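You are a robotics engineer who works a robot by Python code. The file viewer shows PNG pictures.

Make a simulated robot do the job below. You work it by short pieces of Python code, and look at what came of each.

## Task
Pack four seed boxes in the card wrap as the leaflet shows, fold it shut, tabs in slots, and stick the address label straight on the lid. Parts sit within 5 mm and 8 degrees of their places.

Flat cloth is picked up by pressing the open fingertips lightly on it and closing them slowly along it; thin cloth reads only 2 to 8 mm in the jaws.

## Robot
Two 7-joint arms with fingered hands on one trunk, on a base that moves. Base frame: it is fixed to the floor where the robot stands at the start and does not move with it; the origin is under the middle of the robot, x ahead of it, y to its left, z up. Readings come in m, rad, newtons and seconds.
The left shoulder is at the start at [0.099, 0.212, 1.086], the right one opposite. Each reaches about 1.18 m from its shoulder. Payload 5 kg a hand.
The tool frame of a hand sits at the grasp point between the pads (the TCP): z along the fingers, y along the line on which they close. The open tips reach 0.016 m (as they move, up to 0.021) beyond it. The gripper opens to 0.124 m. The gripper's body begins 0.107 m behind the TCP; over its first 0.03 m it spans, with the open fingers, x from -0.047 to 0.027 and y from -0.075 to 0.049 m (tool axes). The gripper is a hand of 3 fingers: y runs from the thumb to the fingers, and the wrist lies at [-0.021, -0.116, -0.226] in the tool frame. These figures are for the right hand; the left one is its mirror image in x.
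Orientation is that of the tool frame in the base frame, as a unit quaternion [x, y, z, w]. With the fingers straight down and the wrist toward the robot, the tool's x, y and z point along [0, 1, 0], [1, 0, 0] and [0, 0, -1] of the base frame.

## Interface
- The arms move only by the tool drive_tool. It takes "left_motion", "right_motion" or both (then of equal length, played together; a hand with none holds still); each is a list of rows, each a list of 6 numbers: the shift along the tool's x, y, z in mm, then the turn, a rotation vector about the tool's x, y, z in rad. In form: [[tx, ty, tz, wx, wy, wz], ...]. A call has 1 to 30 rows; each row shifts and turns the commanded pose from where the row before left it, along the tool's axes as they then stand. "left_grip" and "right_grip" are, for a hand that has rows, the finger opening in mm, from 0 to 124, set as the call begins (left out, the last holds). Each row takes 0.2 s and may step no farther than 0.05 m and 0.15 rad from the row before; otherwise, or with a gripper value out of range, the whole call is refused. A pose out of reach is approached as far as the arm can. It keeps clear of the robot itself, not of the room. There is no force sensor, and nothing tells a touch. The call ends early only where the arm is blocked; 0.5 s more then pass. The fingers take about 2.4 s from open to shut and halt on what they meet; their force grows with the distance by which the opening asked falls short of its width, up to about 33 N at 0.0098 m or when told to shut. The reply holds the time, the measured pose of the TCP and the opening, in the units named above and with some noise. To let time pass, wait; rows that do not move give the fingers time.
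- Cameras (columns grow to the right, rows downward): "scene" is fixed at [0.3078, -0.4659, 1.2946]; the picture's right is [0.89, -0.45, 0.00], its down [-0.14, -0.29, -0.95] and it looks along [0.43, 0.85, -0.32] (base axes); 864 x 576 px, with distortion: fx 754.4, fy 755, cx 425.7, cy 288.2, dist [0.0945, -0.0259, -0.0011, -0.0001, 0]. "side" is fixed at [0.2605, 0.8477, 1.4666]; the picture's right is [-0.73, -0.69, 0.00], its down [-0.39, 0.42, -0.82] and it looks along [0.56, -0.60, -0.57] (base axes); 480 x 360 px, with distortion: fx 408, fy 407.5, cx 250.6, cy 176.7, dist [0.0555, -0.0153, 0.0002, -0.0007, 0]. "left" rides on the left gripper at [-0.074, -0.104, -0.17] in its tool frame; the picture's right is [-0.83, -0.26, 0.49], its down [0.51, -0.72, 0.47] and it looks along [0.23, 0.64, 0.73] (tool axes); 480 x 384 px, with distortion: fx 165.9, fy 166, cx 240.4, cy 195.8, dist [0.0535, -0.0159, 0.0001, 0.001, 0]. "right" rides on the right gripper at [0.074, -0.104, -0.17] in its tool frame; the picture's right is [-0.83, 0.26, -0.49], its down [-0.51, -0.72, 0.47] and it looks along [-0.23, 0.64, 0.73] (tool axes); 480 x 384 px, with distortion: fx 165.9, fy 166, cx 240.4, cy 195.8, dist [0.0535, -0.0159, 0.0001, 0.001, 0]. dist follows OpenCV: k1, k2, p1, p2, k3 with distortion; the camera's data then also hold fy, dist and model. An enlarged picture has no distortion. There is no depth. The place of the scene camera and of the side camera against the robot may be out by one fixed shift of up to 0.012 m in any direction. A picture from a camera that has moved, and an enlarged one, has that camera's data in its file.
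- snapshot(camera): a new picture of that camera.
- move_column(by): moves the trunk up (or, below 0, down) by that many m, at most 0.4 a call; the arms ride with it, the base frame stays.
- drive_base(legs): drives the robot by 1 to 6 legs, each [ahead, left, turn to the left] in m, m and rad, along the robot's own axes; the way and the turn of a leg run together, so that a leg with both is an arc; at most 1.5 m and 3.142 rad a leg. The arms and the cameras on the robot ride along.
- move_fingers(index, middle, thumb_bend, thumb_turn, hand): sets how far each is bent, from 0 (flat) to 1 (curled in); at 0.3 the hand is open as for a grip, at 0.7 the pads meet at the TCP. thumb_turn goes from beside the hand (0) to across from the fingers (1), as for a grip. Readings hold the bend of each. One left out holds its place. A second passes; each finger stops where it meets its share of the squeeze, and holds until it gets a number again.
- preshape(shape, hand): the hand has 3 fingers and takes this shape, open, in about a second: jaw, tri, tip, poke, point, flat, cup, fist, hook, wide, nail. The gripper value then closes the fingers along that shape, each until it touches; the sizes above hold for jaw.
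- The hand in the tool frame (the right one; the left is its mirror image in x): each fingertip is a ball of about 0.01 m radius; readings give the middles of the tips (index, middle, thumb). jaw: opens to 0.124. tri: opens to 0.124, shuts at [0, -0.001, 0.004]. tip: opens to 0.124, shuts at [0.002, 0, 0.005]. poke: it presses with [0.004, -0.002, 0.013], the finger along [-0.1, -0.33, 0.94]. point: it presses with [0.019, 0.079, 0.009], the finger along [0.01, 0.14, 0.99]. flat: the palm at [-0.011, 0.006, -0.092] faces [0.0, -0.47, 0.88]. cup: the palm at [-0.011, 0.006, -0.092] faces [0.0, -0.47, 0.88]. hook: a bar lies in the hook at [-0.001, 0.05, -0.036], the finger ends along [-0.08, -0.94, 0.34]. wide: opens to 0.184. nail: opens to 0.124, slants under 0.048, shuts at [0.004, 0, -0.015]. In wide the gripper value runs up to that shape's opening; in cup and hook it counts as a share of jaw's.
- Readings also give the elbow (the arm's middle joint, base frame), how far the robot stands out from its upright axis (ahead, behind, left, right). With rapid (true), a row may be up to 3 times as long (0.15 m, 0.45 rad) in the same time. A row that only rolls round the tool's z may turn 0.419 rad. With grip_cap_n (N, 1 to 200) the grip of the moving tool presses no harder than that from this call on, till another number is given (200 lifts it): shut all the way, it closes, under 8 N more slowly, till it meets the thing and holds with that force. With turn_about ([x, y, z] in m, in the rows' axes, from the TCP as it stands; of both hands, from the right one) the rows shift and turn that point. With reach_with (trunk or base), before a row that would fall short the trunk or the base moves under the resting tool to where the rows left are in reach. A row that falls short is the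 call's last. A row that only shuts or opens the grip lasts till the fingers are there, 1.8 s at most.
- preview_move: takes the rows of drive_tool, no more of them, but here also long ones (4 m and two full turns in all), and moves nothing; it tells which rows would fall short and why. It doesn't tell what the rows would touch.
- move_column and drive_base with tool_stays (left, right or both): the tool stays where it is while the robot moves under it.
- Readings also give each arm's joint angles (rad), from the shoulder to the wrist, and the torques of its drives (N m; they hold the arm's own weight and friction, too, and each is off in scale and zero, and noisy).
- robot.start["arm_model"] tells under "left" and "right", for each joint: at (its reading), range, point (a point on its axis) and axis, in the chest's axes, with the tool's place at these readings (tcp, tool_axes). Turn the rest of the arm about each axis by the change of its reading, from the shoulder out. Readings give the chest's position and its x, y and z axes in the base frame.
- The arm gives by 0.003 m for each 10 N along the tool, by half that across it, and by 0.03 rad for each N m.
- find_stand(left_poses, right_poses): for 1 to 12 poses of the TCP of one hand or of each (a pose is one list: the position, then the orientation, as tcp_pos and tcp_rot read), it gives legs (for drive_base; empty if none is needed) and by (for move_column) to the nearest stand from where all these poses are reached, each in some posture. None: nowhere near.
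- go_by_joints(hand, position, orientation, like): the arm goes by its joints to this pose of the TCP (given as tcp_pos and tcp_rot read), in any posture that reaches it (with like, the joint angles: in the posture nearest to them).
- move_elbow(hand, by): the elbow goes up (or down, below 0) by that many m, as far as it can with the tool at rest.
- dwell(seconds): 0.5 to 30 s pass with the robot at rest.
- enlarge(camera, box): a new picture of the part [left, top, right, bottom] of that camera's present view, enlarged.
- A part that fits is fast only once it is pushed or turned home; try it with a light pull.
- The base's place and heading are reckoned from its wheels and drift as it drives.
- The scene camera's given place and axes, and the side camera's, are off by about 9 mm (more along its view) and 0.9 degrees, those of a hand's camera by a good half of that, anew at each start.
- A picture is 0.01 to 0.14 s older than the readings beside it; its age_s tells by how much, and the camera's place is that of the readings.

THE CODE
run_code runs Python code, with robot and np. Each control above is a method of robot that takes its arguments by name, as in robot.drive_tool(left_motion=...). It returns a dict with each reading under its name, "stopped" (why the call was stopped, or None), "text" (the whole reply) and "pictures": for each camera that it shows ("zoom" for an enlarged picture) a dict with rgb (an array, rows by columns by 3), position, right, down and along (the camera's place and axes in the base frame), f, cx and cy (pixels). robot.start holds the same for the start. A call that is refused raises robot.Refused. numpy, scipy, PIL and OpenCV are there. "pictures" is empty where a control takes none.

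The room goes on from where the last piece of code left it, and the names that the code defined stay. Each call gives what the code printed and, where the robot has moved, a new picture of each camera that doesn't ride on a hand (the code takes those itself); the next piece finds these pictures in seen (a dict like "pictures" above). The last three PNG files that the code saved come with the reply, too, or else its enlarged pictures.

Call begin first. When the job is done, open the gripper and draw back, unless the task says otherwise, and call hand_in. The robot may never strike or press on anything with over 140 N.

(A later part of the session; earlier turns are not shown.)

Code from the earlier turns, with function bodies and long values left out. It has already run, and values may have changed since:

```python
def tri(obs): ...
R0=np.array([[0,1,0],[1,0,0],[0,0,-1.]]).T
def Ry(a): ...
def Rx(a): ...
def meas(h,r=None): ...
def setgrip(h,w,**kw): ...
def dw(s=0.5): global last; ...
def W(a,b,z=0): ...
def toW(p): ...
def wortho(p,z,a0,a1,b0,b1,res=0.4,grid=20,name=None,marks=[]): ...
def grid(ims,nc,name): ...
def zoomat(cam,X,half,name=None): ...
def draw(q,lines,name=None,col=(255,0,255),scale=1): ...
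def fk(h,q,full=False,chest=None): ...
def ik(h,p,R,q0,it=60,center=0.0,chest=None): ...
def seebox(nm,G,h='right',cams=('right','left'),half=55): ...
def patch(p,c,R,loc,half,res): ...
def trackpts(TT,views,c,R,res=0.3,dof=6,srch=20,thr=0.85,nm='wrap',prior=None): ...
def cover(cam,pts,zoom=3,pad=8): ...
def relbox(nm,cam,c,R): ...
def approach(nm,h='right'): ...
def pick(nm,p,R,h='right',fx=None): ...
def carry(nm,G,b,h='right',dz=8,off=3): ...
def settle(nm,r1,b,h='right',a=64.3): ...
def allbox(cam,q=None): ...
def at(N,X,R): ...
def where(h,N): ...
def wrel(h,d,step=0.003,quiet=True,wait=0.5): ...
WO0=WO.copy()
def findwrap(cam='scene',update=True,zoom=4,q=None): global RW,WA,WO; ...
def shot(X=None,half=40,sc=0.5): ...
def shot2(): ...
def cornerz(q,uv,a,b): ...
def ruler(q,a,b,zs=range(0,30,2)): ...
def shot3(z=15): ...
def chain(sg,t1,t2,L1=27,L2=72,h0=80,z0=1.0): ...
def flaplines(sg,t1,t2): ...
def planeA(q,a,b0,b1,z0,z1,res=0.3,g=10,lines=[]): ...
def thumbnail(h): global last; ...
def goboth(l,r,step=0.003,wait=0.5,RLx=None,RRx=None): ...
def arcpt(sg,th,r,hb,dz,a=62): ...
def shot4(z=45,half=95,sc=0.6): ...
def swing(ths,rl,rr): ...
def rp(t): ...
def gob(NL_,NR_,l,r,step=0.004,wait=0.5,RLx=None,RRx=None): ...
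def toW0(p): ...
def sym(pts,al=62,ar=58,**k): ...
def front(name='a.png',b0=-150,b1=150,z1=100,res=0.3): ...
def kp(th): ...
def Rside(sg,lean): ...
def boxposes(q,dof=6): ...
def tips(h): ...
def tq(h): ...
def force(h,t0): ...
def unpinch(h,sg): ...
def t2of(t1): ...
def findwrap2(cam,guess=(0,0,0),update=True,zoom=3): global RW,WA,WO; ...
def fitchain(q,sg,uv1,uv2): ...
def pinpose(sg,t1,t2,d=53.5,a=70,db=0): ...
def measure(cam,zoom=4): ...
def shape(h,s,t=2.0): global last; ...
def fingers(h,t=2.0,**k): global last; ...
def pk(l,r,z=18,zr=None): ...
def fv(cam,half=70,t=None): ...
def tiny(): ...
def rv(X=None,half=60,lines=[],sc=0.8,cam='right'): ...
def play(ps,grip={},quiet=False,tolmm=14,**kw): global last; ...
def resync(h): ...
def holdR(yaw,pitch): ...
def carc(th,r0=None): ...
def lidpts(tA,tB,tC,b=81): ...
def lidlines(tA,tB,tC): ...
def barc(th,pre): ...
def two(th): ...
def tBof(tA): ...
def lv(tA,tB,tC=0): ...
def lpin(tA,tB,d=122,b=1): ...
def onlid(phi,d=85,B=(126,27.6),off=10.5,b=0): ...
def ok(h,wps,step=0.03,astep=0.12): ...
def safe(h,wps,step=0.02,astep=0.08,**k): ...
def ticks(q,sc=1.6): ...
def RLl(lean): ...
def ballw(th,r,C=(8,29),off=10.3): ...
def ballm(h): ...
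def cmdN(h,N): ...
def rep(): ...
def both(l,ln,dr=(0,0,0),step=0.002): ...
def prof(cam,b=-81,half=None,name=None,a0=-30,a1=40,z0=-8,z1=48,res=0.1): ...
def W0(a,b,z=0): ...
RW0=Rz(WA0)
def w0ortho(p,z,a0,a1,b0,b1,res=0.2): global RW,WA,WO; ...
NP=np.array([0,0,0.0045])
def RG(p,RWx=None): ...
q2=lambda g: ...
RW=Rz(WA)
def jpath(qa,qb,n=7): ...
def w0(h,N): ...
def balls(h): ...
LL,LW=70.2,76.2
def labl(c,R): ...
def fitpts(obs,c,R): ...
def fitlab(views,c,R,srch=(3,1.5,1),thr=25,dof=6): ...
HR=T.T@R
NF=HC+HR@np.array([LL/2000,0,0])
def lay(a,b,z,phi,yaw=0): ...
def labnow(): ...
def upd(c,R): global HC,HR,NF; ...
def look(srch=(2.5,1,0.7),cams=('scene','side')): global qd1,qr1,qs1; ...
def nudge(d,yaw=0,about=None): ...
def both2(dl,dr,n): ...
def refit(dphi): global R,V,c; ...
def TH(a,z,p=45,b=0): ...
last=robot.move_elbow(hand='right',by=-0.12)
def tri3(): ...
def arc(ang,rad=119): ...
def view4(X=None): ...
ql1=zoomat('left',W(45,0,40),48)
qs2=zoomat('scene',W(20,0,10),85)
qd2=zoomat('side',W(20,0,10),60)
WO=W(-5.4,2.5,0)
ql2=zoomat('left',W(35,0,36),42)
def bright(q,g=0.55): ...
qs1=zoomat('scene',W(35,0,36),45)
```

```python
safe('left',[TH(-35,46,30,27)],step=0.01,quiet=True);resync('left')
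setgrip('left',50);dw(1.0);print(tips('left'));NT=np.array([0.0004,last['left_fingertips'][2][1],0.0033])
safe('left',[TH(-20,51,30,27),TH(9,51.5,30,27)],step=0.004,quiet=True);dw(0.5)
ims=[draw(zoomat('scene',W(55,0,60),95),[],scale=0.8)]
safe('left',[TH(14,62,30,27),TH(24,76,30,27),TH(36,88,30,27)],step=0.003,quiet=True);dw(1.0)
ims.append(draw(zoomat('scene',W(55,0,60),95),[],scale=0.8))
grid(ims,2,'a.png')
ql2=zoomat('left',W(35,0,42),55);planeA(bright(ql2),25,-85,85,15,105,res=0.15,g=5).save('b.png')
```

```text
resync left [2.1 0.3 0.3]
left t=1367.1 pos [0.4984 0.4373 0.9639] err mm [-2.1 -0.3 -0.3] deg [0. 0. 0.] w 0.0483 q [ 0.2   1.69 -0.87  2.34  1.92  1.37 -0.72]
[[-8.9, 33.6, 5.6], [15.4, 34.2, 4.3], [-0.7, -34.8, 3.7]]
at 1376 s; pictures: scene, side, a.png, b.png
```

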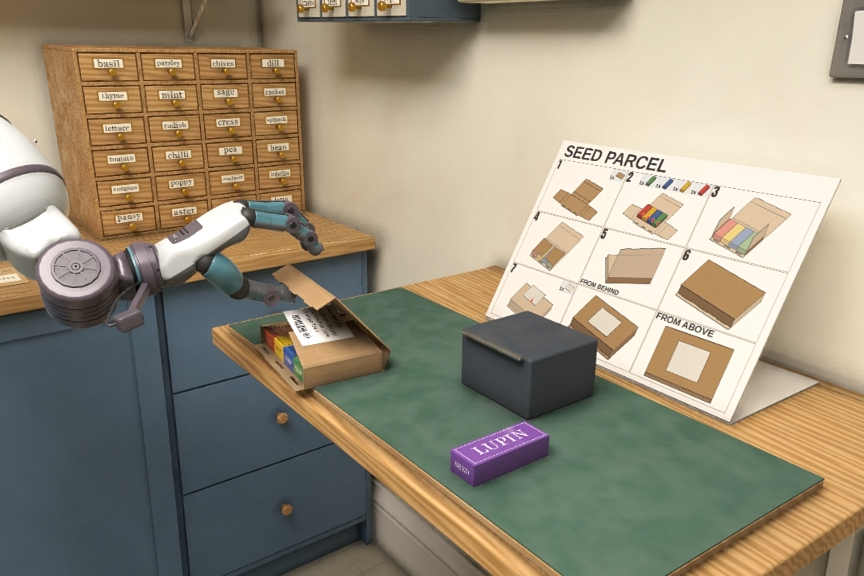

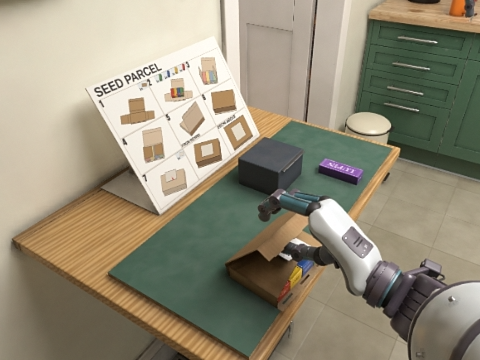

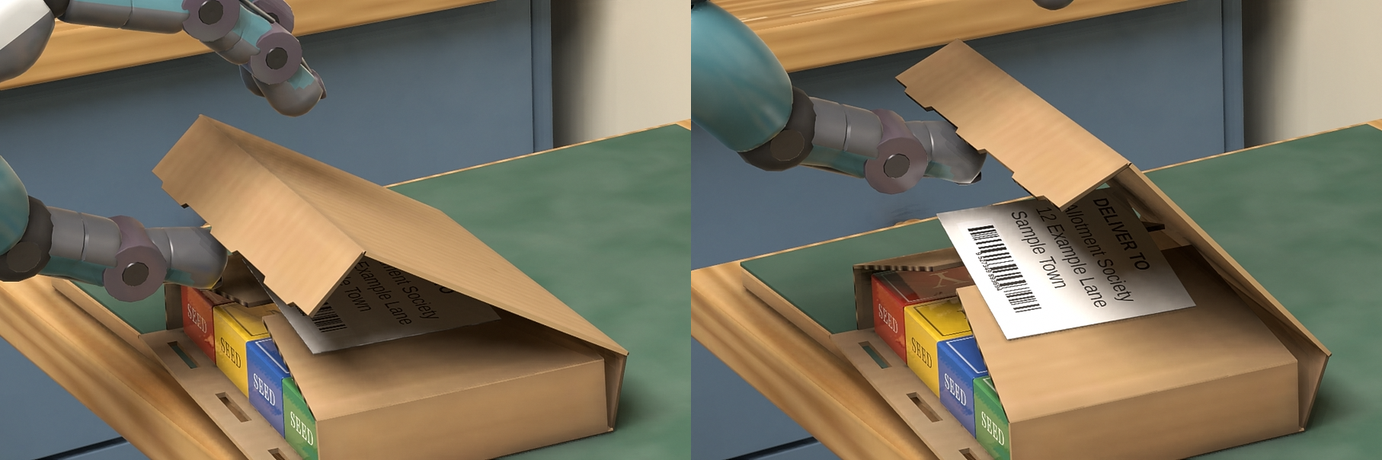

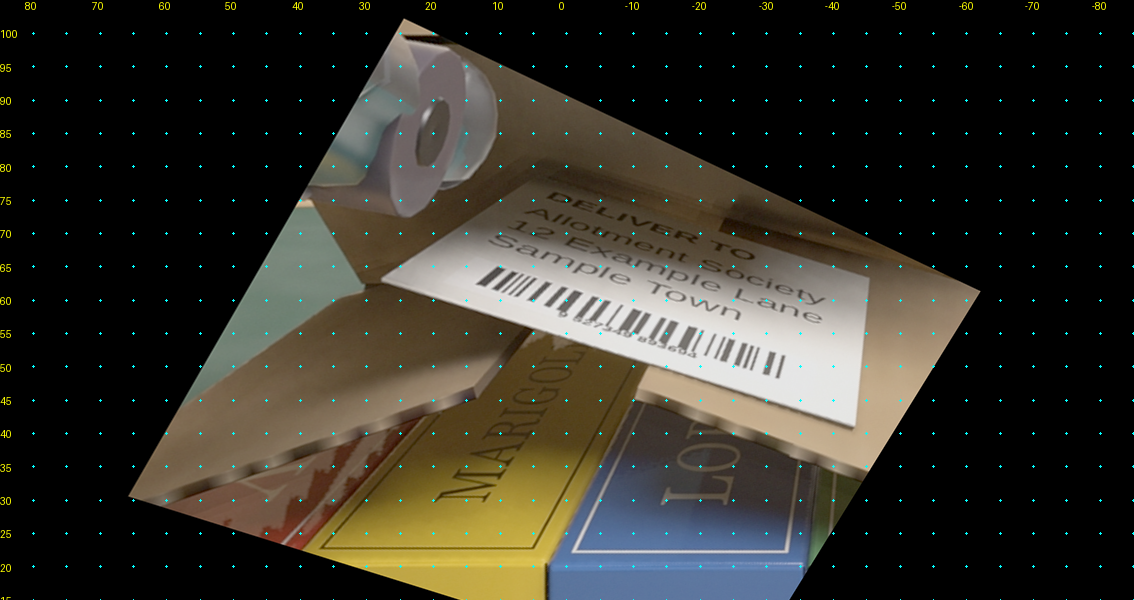

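```python
safe('left',[TH(50,99,30,27),TH(64,107,30,27)],step=0.003,quiet=True);dw(1.5)
ims=[draw(zoomat('scene',W(65,0,70),105),[],scale=0.8)]
safe('left',[TH(50,99,30,27),TH(36,89,30,27),TH(22,80,30,40),TH(0,78,30,45)],step=0.003,quiet=True);dw(1.0)
ims.append(draw(zoomat('scene',W(65,0,70),105),[],scale=0.8))
grid(ims,2,'a.png')
ql2=zoomat('left',W(35,0,50),60);planeA(bright(ql2),25,-85,85,15,105,res=0.15,g=5).save('b.png')
```

```text
at 1387 s; pictures: scene, side, a.png, b.png
```

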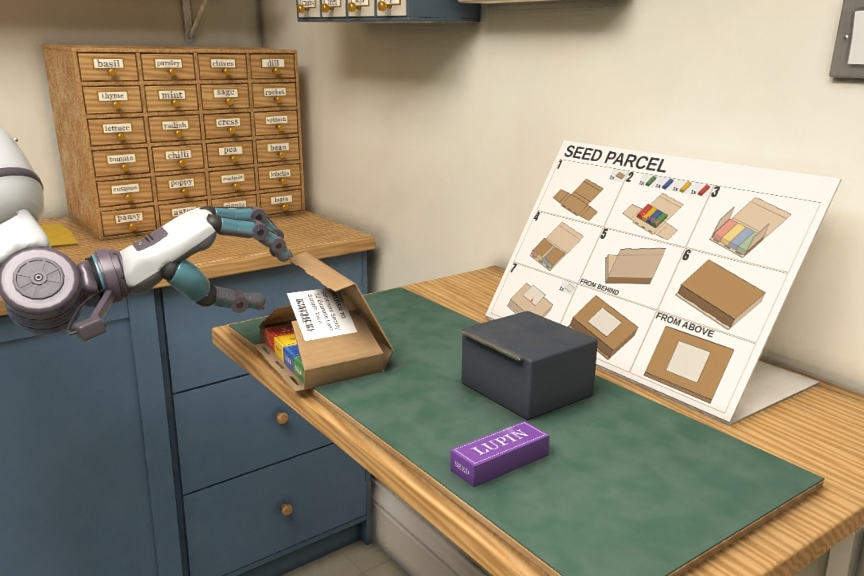

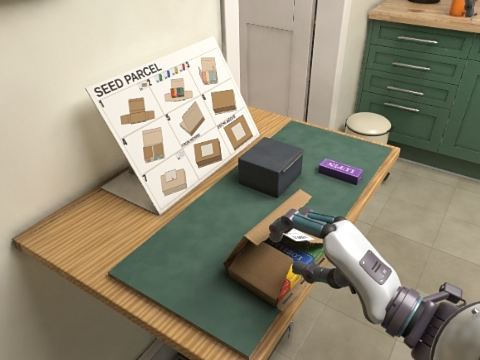

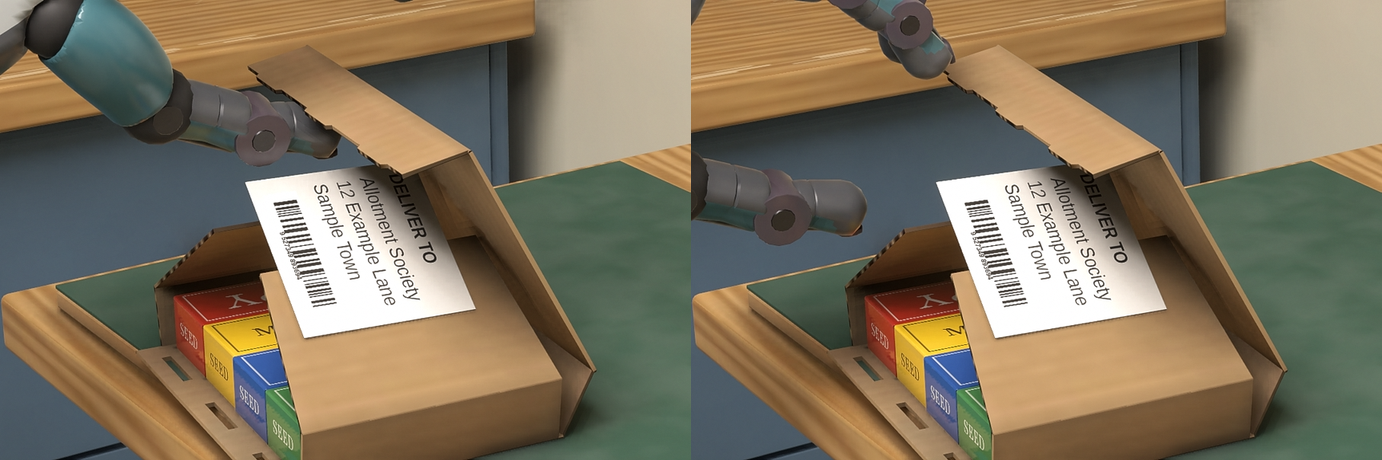

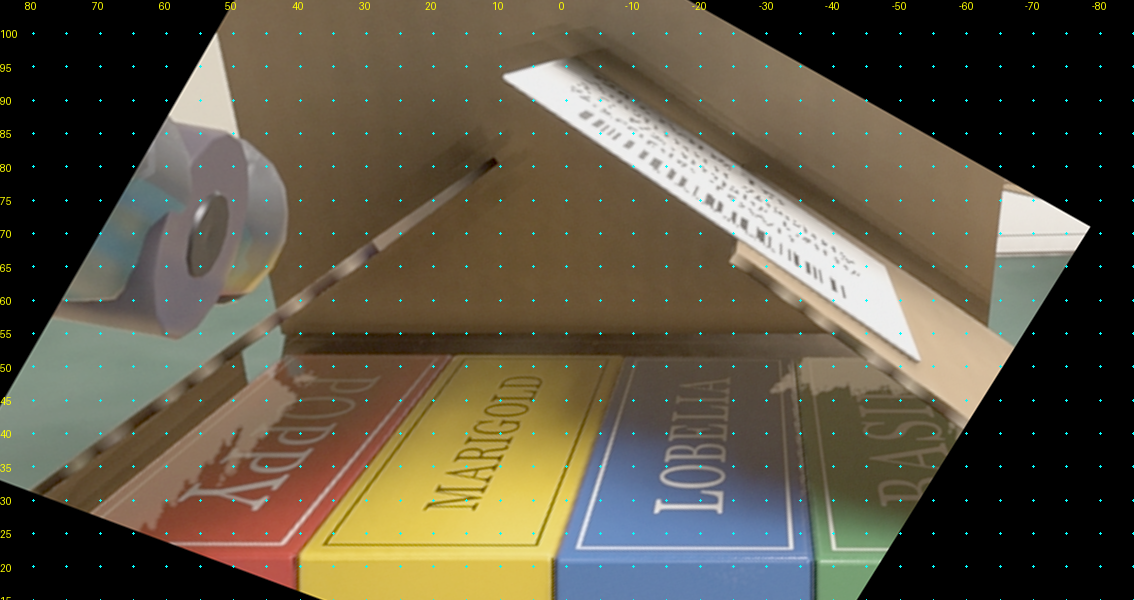

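```python
safe('left',[TH(-40,80,25,30)],step=0.01,quiet=True);setgrip('left',22,grip_cap_n=10);dw(1.2)
c=W(60.5,-22,72.5);R=RW@Rx(35)
V=[zoomat('scene',c,75),zoomat('side',c,55),zoomat('left',c,50)]
c,R=fitlab(V,c,R,srch=(5,3,1.5,0.8))
print([toW(x).round(1).tolist() for x in labl(c,R)[0][:4]])
grid([draw(V[0],labl(c,R),scale=0.7),draw(V[1],labl(c,R),scale=1.2),draw(V[2],labl(c,R),scale=1.2)],2,'a.png')
cL,RL_=c,R
def PG(da,db,dn=0,p=5): return at(NP,cL+RL_@np.array([da-LL/2,LW/2-db,dn])/1000,RL_@Ry(-90+p)@R0)
print(ok('left',[PG(-40,25),PG(12,25),PG(32,25)])[:300])
q,e=ik('left',*PG(12,25),last['left_joint angles']);print(q.round(2),e,[toW(x).round(0).tolist() for x in fk('left',q,True)[2][[3,5]]])
```

```text
left t=1390.8 pos [0.4944 0.4399 1.0053] err mm [-1.3 -0.4  1.2] deg [-0.1  0.2  0.3] w 0.0207 q [ 0.22  1.75 -0.9   2.38  1.88  1.46 -0.69]
label W [ 62.2 -21.3  71.2] yaw/pitch/roll [-1.65  0.45 33.96] Counter({2: 64, 0: 63, 1: 39}) med 0.15
[[98.4, 9.3, 92.2], [96.2, -53.8, 49.7], [26.1, -51.8, 50.2], [28.2, 11.3, 92.8]]
every row is in reach
[ 0.26  1.45 -0.77  2.08  1.37  1.22 -1.07] 0.00018841693901508035 [[-434.0, 299.0, 309.0], [-198.0, 68.0, 14.0]]
at 1392 s; pictures: scene, side, a.png
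```

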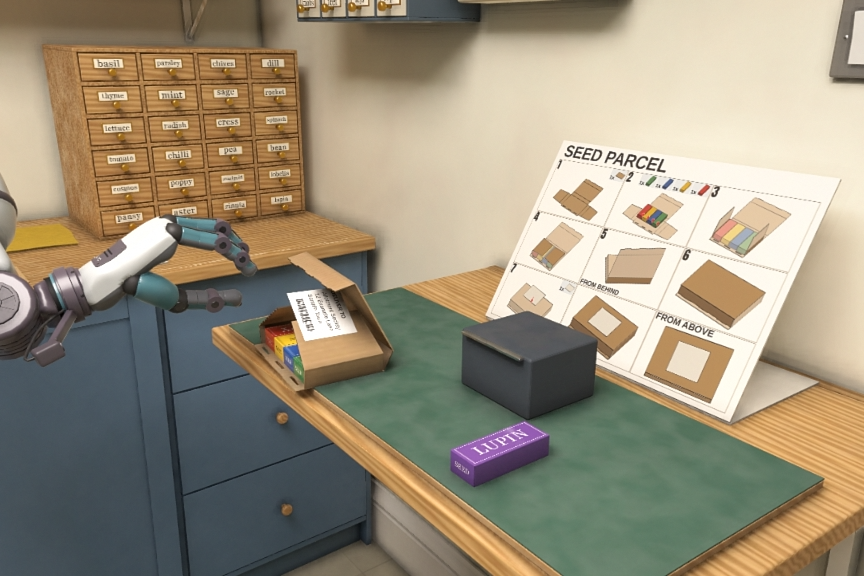

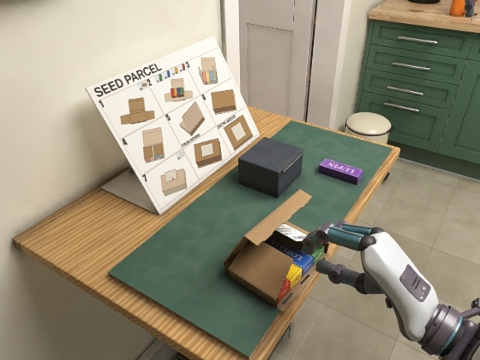

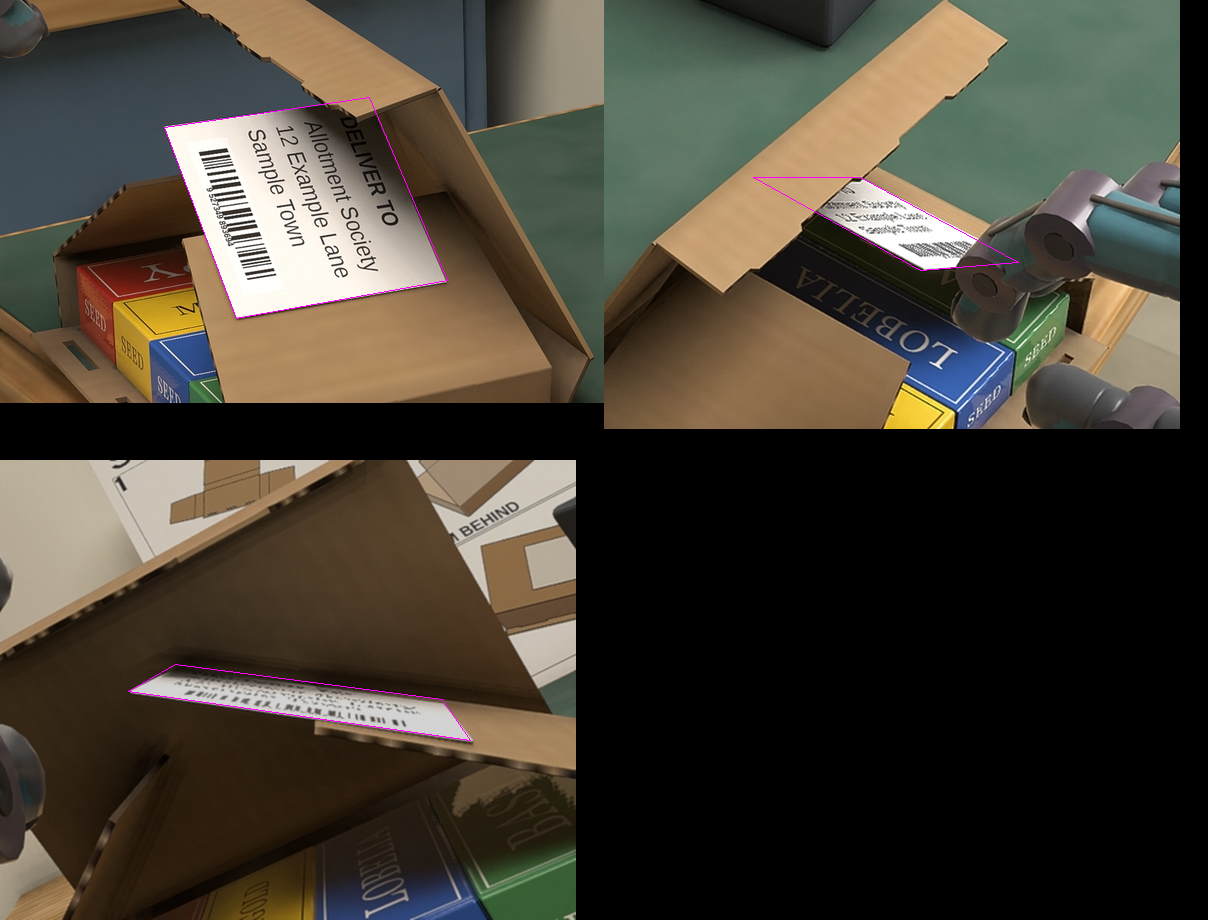

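```python
safe('left',[PG(-50,25),PG(-22,25)],step=0.008,astep=0.05,quiet=True);resync('left')
safe('left',[PG(-20,25)],step=0.003,quiet=True);dw(0.6)
def inlab(h='left'): return [(RL_.T@(b[0]-cL)*1000+[LL/2,0,0]).round(1).tolist() for b in balls(h)]
print(inlab())
safe('left',[PG(15,25)],step=0.004,quiet=True);dw(0.6);print(inlab())
def view3(X=None):
    X=W(50,-10,65) if X is None else X
    V=[zoomat('scene',X,95),zoomat('side',X,65),zoomat('left',X,60)]
    grid([draw(V[0],[],scale=0.8),draw(V[1],[],scale=1.3),draw(V[2],[],scale=1.2)],2,'a.png');return V
V=view3()
```

```text
resync left [ 0.7 -0.7 -0.9]
[[-17.9, 4.8, 22.5], [-17.9, 29.7, 22.3], [-22.6, 13.4, -20.6]]
[[17.6, 5.1, 21.8], [17.6, 30.0, 21.6], [13.0, 13.8, -21.3]]
at 1400 s; pictures: scene, side, a.png
```

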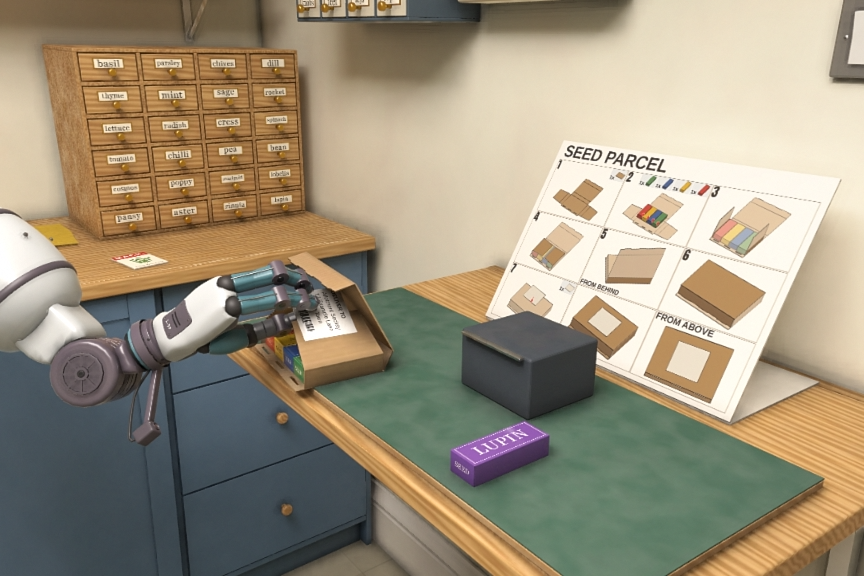

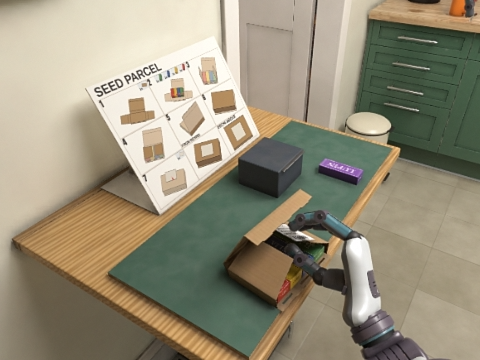

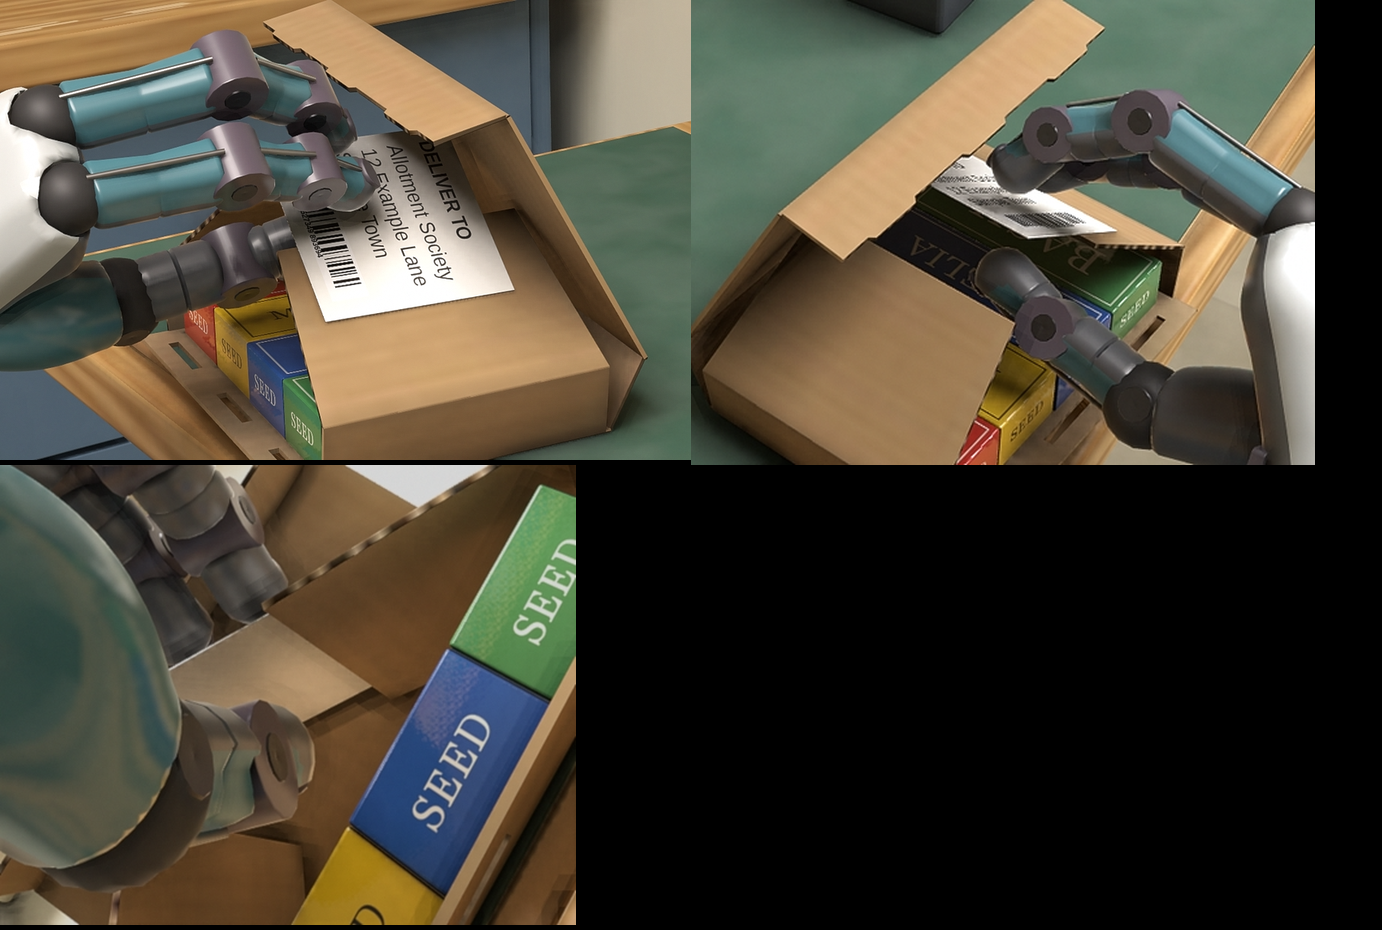

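```python
setgrip('left',0,grip_cap_n=7);dw(2.0);print(inlab(),tips('left'))
setgrip('left',0,grip_cap_n=12);dw(1.0);print(inlab(),tips('left'))
ts=[]
for i in range(3): dw(0.5);ts.append(tq('left'))
t0l=np.mean(ts,0)
a0=prof('scene',half=95,a0=-30,a1=150,z0=-8,z1=120,res=0.25)
for i in range(3):
    wrel('left',[4,0,0],step=0.002);print(where('left',NP),force('left',t0l))
a1=prof('scene',half=95,a0=-30,a1=150,z0=-8,z1=120,res=0.25)
grid([a0,a1],2,'b.png')
V=view3()
```

```text
left t=1401.8 pos [0.5648 0.405  0.9708] err mm [0.5 0.  0.5] deg [ 0.  -0.2  0.1] w 0.0 q [ 0.29  1.45 -0.8   2.07  1.37  1.22 -1.07]
[[17.1, 4.8, 9.0], [16.2, 29.0, 8.7], [13.5, 13.1, -8.0]] [[-8.7, 8.7, 5.4], [15.5, 8.3, 4.5], [-0.4, -8.5, 3.3]]
left t=1404.1 pos [0.5648 0.4051 0.9708] err mm [0.5 0.1 0.5] deg [-0.  -0.1 -0.1] w 0.0 q [ 0.29  1.45 -0.8   2.07  1.37  1.22 -1.07]
[[16.6, 5.4, 8.4], [16.9, 28.8, 8.0], [12.8, 13.4, -7.6]] [[-8.1, 8.1, 5.1], [15.3, 7.7, 5.4], [-0.1, -8.2, 2.6]]
[46.1 -9.9 78.5] [-0.7 -0.5 -0.7]
[52.1 -9.7 78.9] [ 0.5 -0.6 -0.5]
[56.  -9.1 79.1] [-1.1 -0.1  0. ]
at 1410 s; pictures: scene, side, b.png, a.png
```

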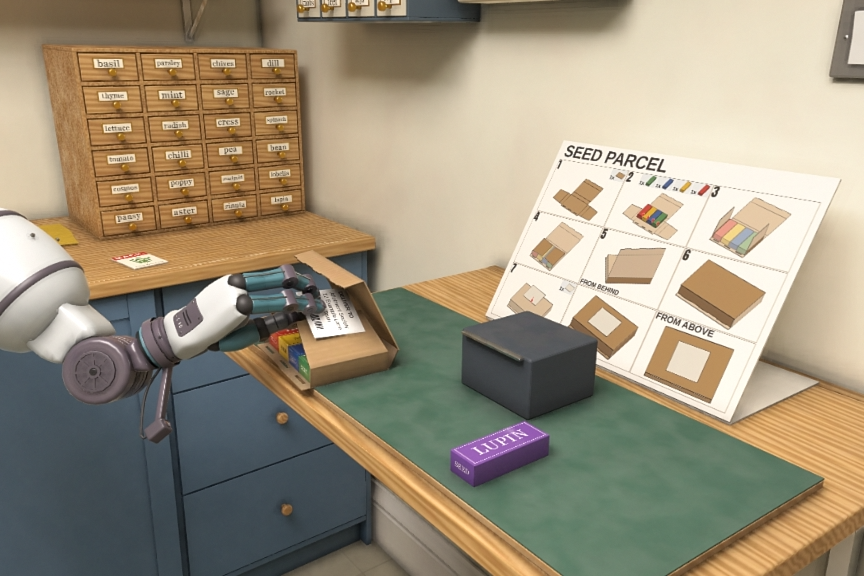

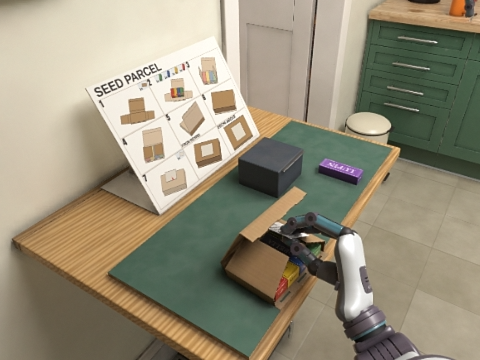

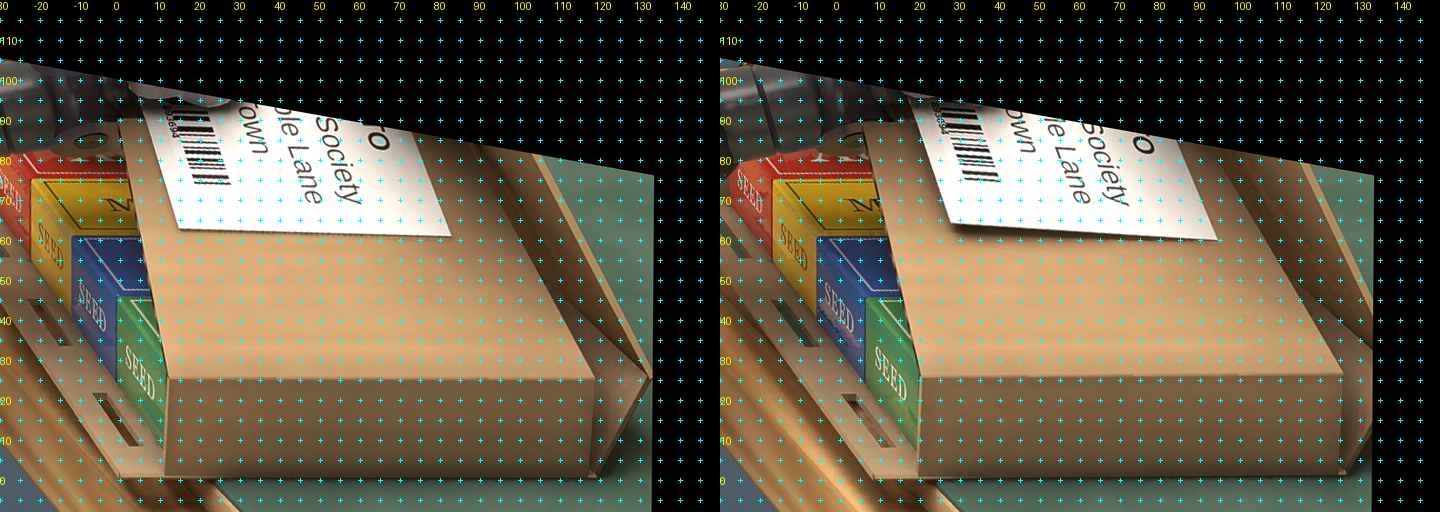

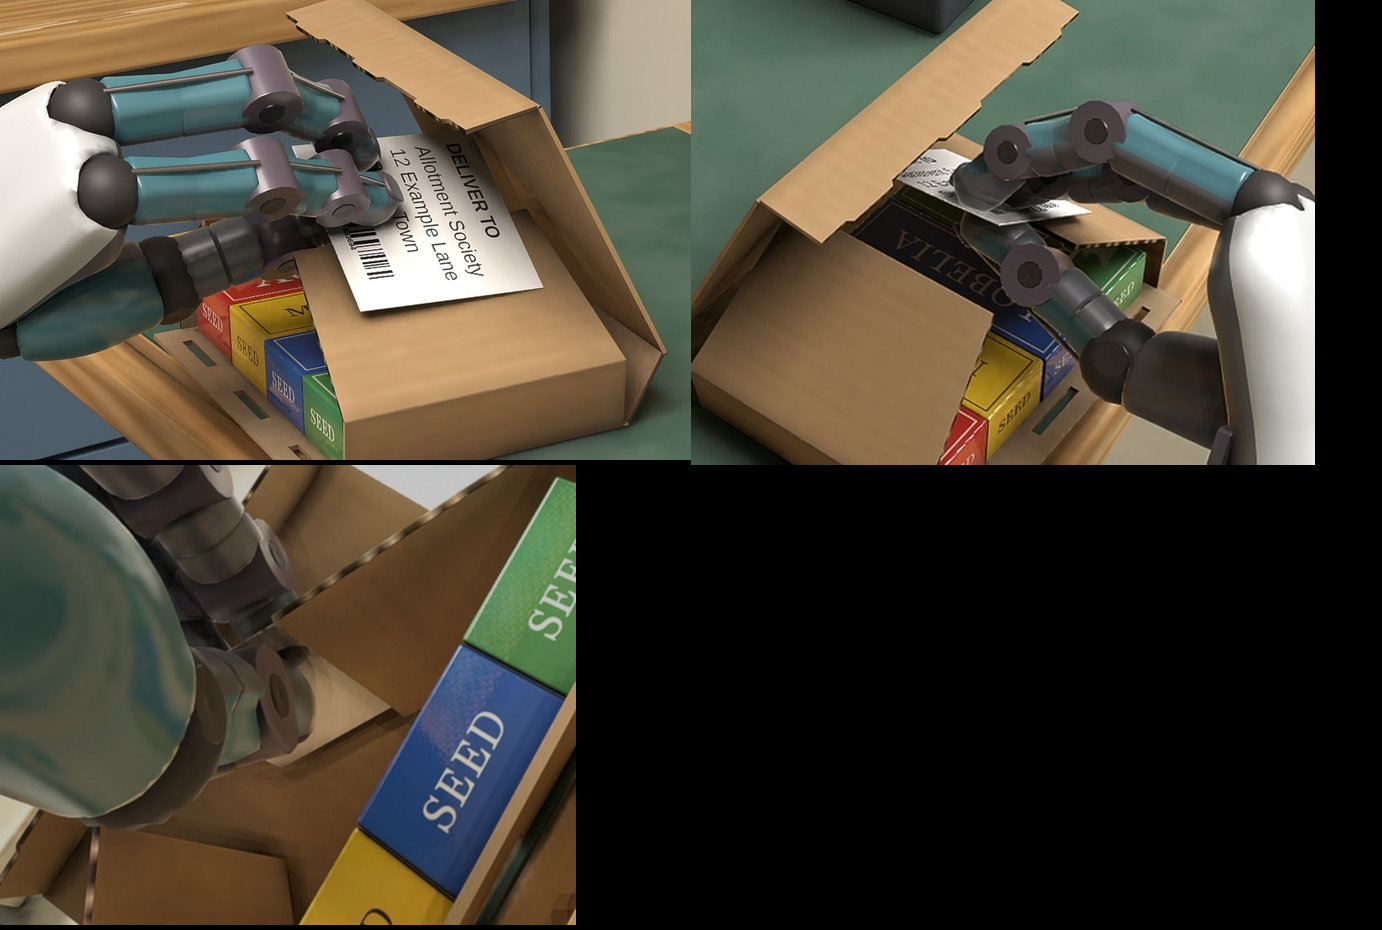

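```python
nL=RW.T@RL_[:,2]
setgrip('left',0,grip_cap_n=8)
wrel('left',np.array([-8,0,0])+5*nL,step=0.002)
V=view3();a0=draw(V[0],[],scale=0.8)
wrel('left',np.array([-25,0,0])+8*nL,step=0.003)
V=view3();a1=draw(V[0],[],scale=0.8)
grid([a0,a1],2,'b.png')
```

```text
left t=1411.1 pos [0.5777 0.4065 0.9707] err mm [1.4 0.7 0.4] deg [ 0.  -0.2  0.1] w 0.0 q [ 0.31  1.43 -0.79  2.06  1.37  1.19 -1.06]
at 1416 s; pictures: scene, side, a.png, b.png
```

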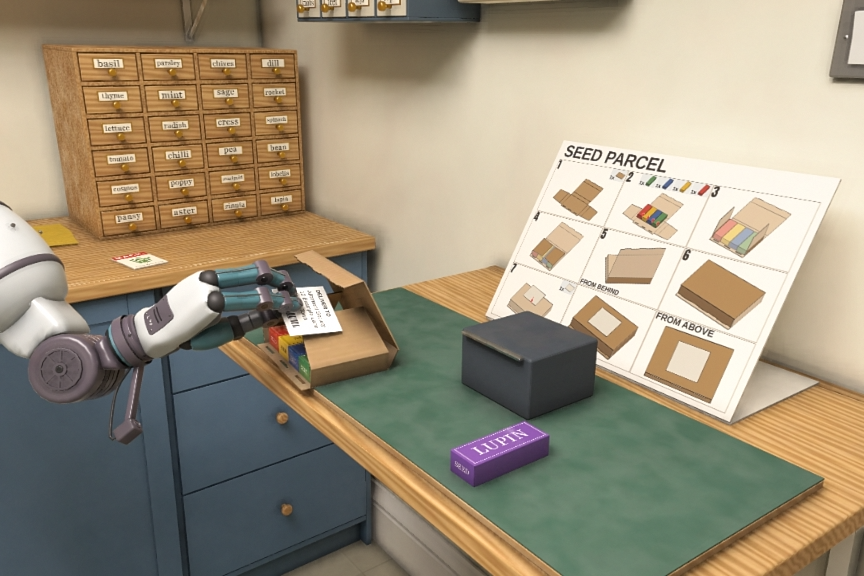

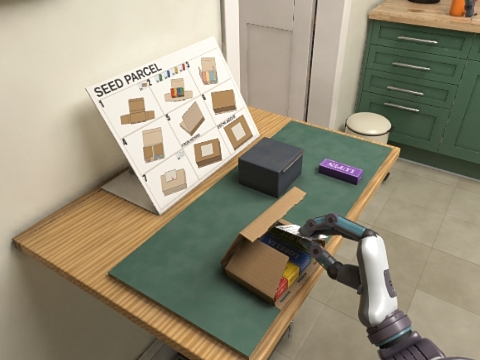

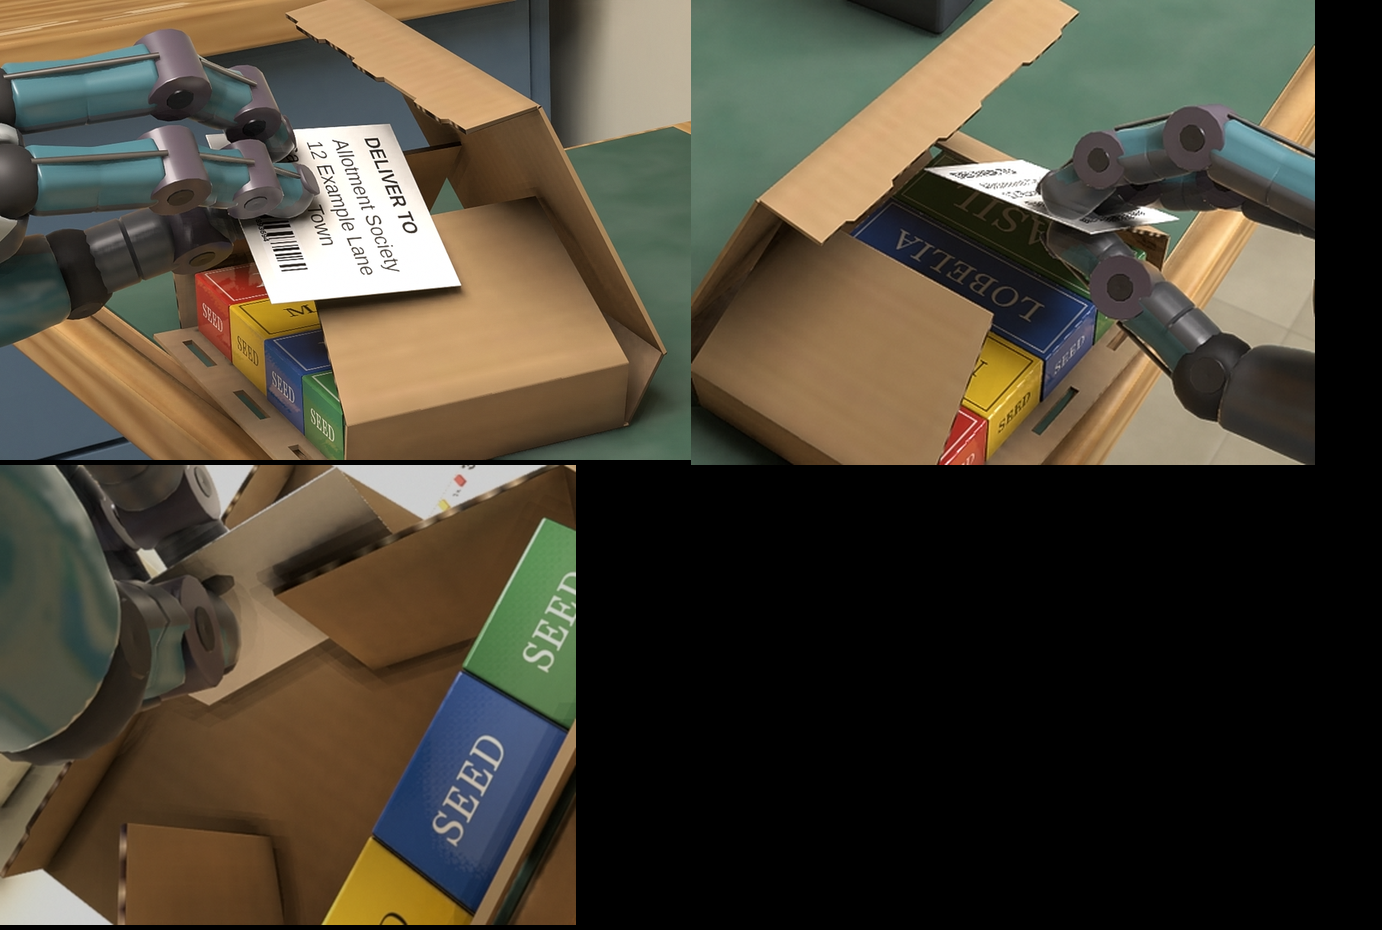

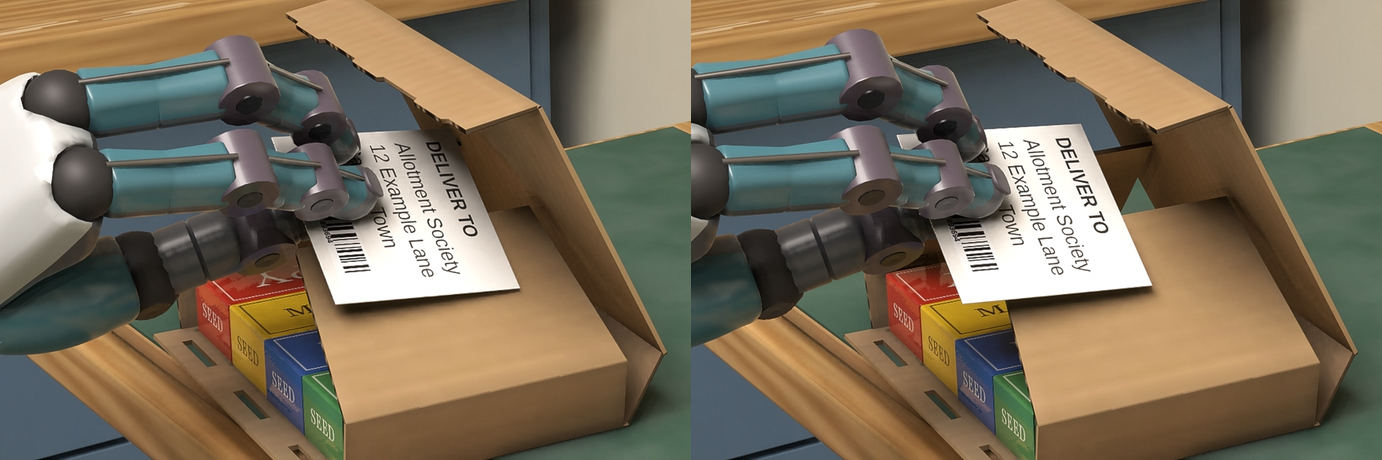

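```python
wrel('left',[-35,-5,5],step=0.005)
p,T=meas('left');c=p+T@np.array([-0.013,-0.002,0.0045-0.015+LL/2000]);R=T@R0.T@Ry(90-3)
V=[zoomat('scene',c,75),zoomat('side',c,55)]
c,R=fitlab(V,c,R,srch=(6,3,1.5,0.8));upd(c,R)
ims=[draw(V[0],labl(c,R),scale=0.8),draw(V[1],labl(c,R),scale=1.3)]
def layD(a,b,z,phi=0): return at(NF,W0(a,b,z),RW0@Ry(phi)@HR.T)
safe('left',[lay(40,-110,105,8),layD(150,-226,110,5),layD(176,-226,92,3)],step=0.01,astep=0.05);dw(0.8);resync('left')
c,R=labnow();V=[zoomat('scene',c,75),zoomat('side',c,50)]
c,R=fitlab(V,c,R,srch=(4,2,1,0.8));upd(c,R);print([toW0(x).round(1).tolist() for x in labl(c,R)[0][:4]])
ims+=[draw(V[0],labl(c,R),scale=0.8),draw(V[1],labl(c,R),scale=1.3)]
grid(ims,2,'a.png')
```

```text
label W [  4.7 -32.7  85.6] yaw/pitch/roll [ 2.79  6.53 32.02] Counter({0: 71, 1: 71}) med 0.07
in hand [-13.   -0.4  22.7] [-12.9  -2.1  57.8] far edge [ 40.3   1.4 101.7] [ 38.8 -63.4  61.6]
left t=1426.2 pos [0.7045 0.2168 0.9874] err mm [2.6 2.1 1.3] deg [0.  0.5 0.3] w 0.0 q [ 0.64  0.75 -0.85  1.93  1.51  1.17 -1.21]
resync left [-0.1 -1.7 -1.2]
label W [ 188.6 -217.2   94.8] yaw/pitch/roll [7.07 3.44 0.47] Counter({0: 64, 1: 51}) med 0.08
in hand [-13.3  -1.   21.4] [-13.3  -2.8  56.4] far edge [ 218.7 -175.    93. ] [ 228.  -250.7   92.4]
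[[177.1, -186.2, 93.0], [177.6, -262.3, 92.4], [107.5, -262.9, 96.6], [107.0, -186.7, 97.2]]
at 1428 s; pictures: scene, side, a.png
```

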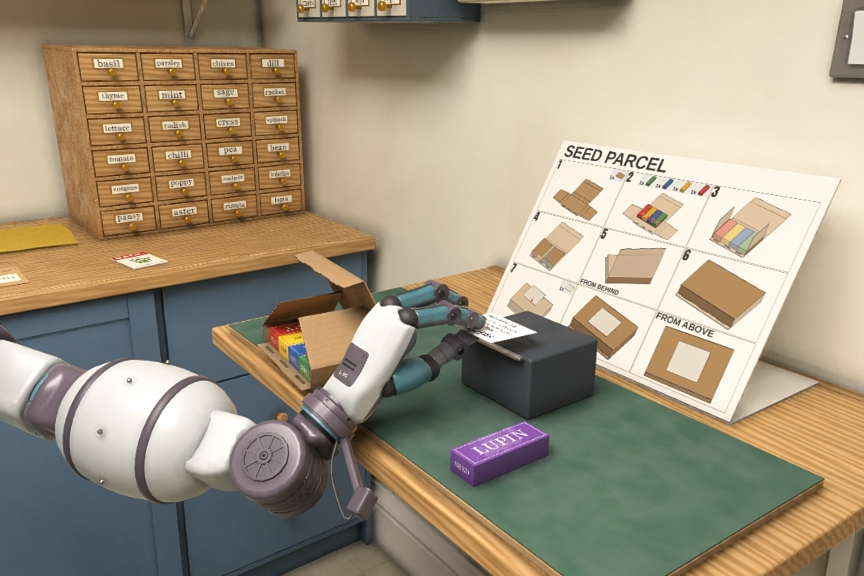

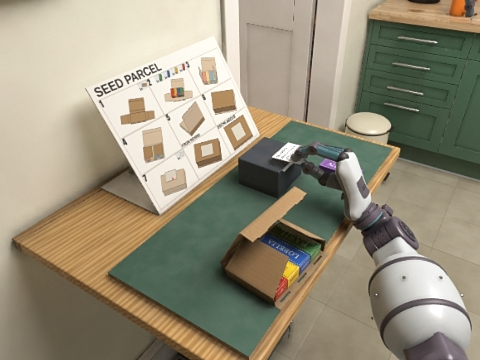

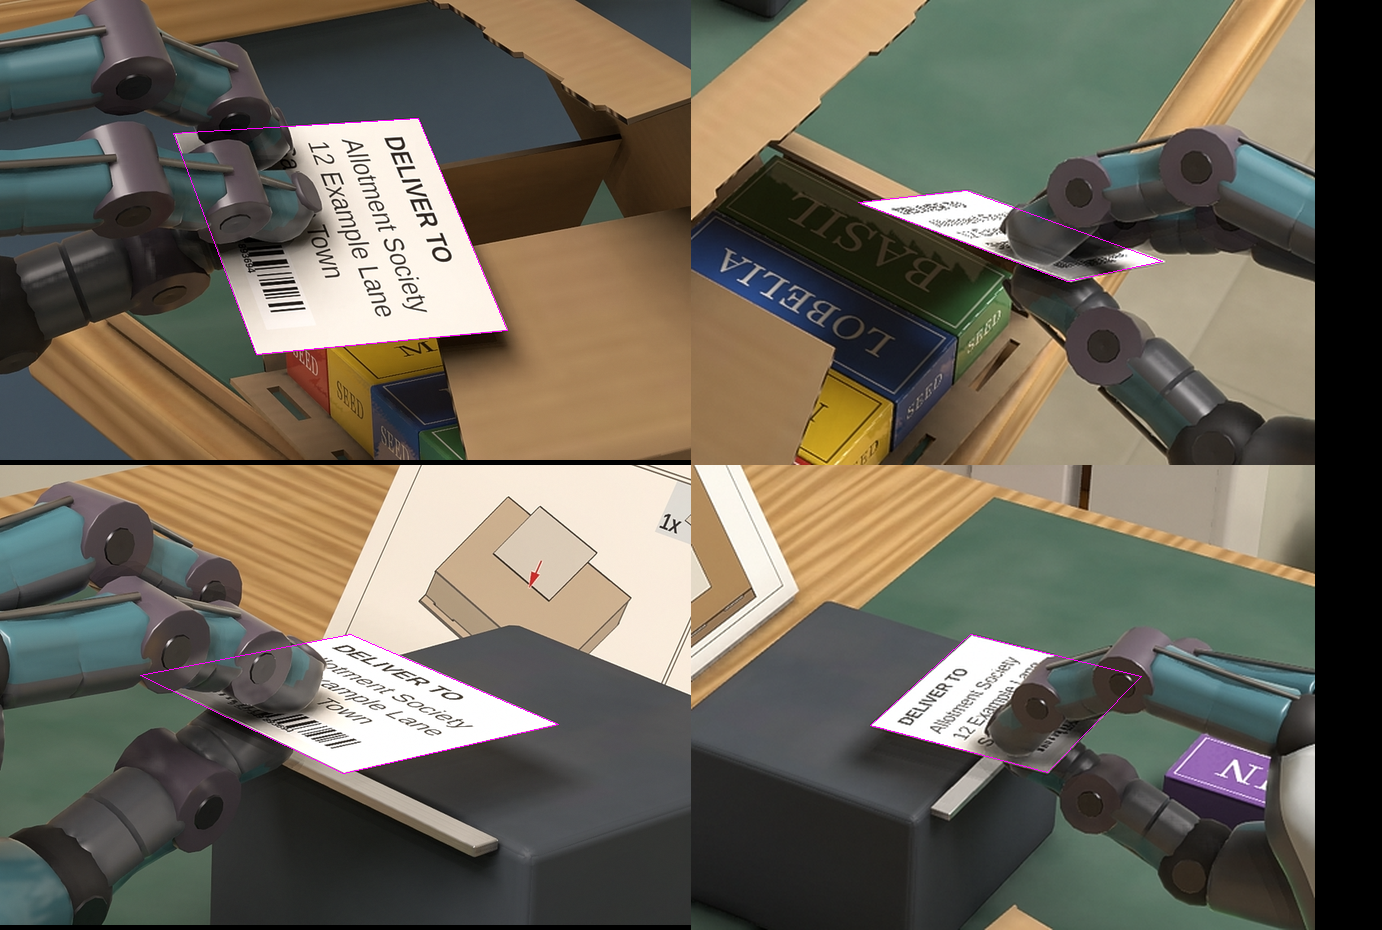

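```python
print(w0('left',NP))
safe('left',[at(NP,W0(125,-213,96),RG(7)),at(NP,W0(125,-213,86),RG(7))],step=0.003,astep=0.02,quiet=True);dw(0.6);print(w0('left',NP))
safe('left',[at(NP,W0(125.5,-213,76.2),RG(7))],step=0.0015,quiet=True);dw(0.7);print(w0('left',NP))
c=W0(143,-225,76);R=RW0
V=[zoomat('scene',c,75),zoomat('side',c,50)]
c,R=fitlab(V,c,R,srch=(5,2,1,0.8));print([toW0(x).round(1).tolist() for x in labl(c,R)[0][:4]])
grid([draw(V[0],labl(c,R),scale=0.8),draw(V[1],labl(c,R),scale=1.3),rv(W0(130,-226,75),45,[],1.3,'left')],2,'a.png')
```

```text
[ 125.4 -211.3   96.5]
[ 123.6 -213.6   86.1]
[ 125.9 -212.2   75.9]
label W [ 188.3 -219.5   75.9] yaw/pitch/roll [ 8.86  2.25 -0.13] Counter({0: 66, 1: 53}) med 0.15
[[175.4, -187.4, 74.5], [178.3, -263.5, 74.7], [108.2, -266.2, 77.4], [105.3, -190.1, 77.2]]
at 1433 s; pictures: scene, side, a.png
```

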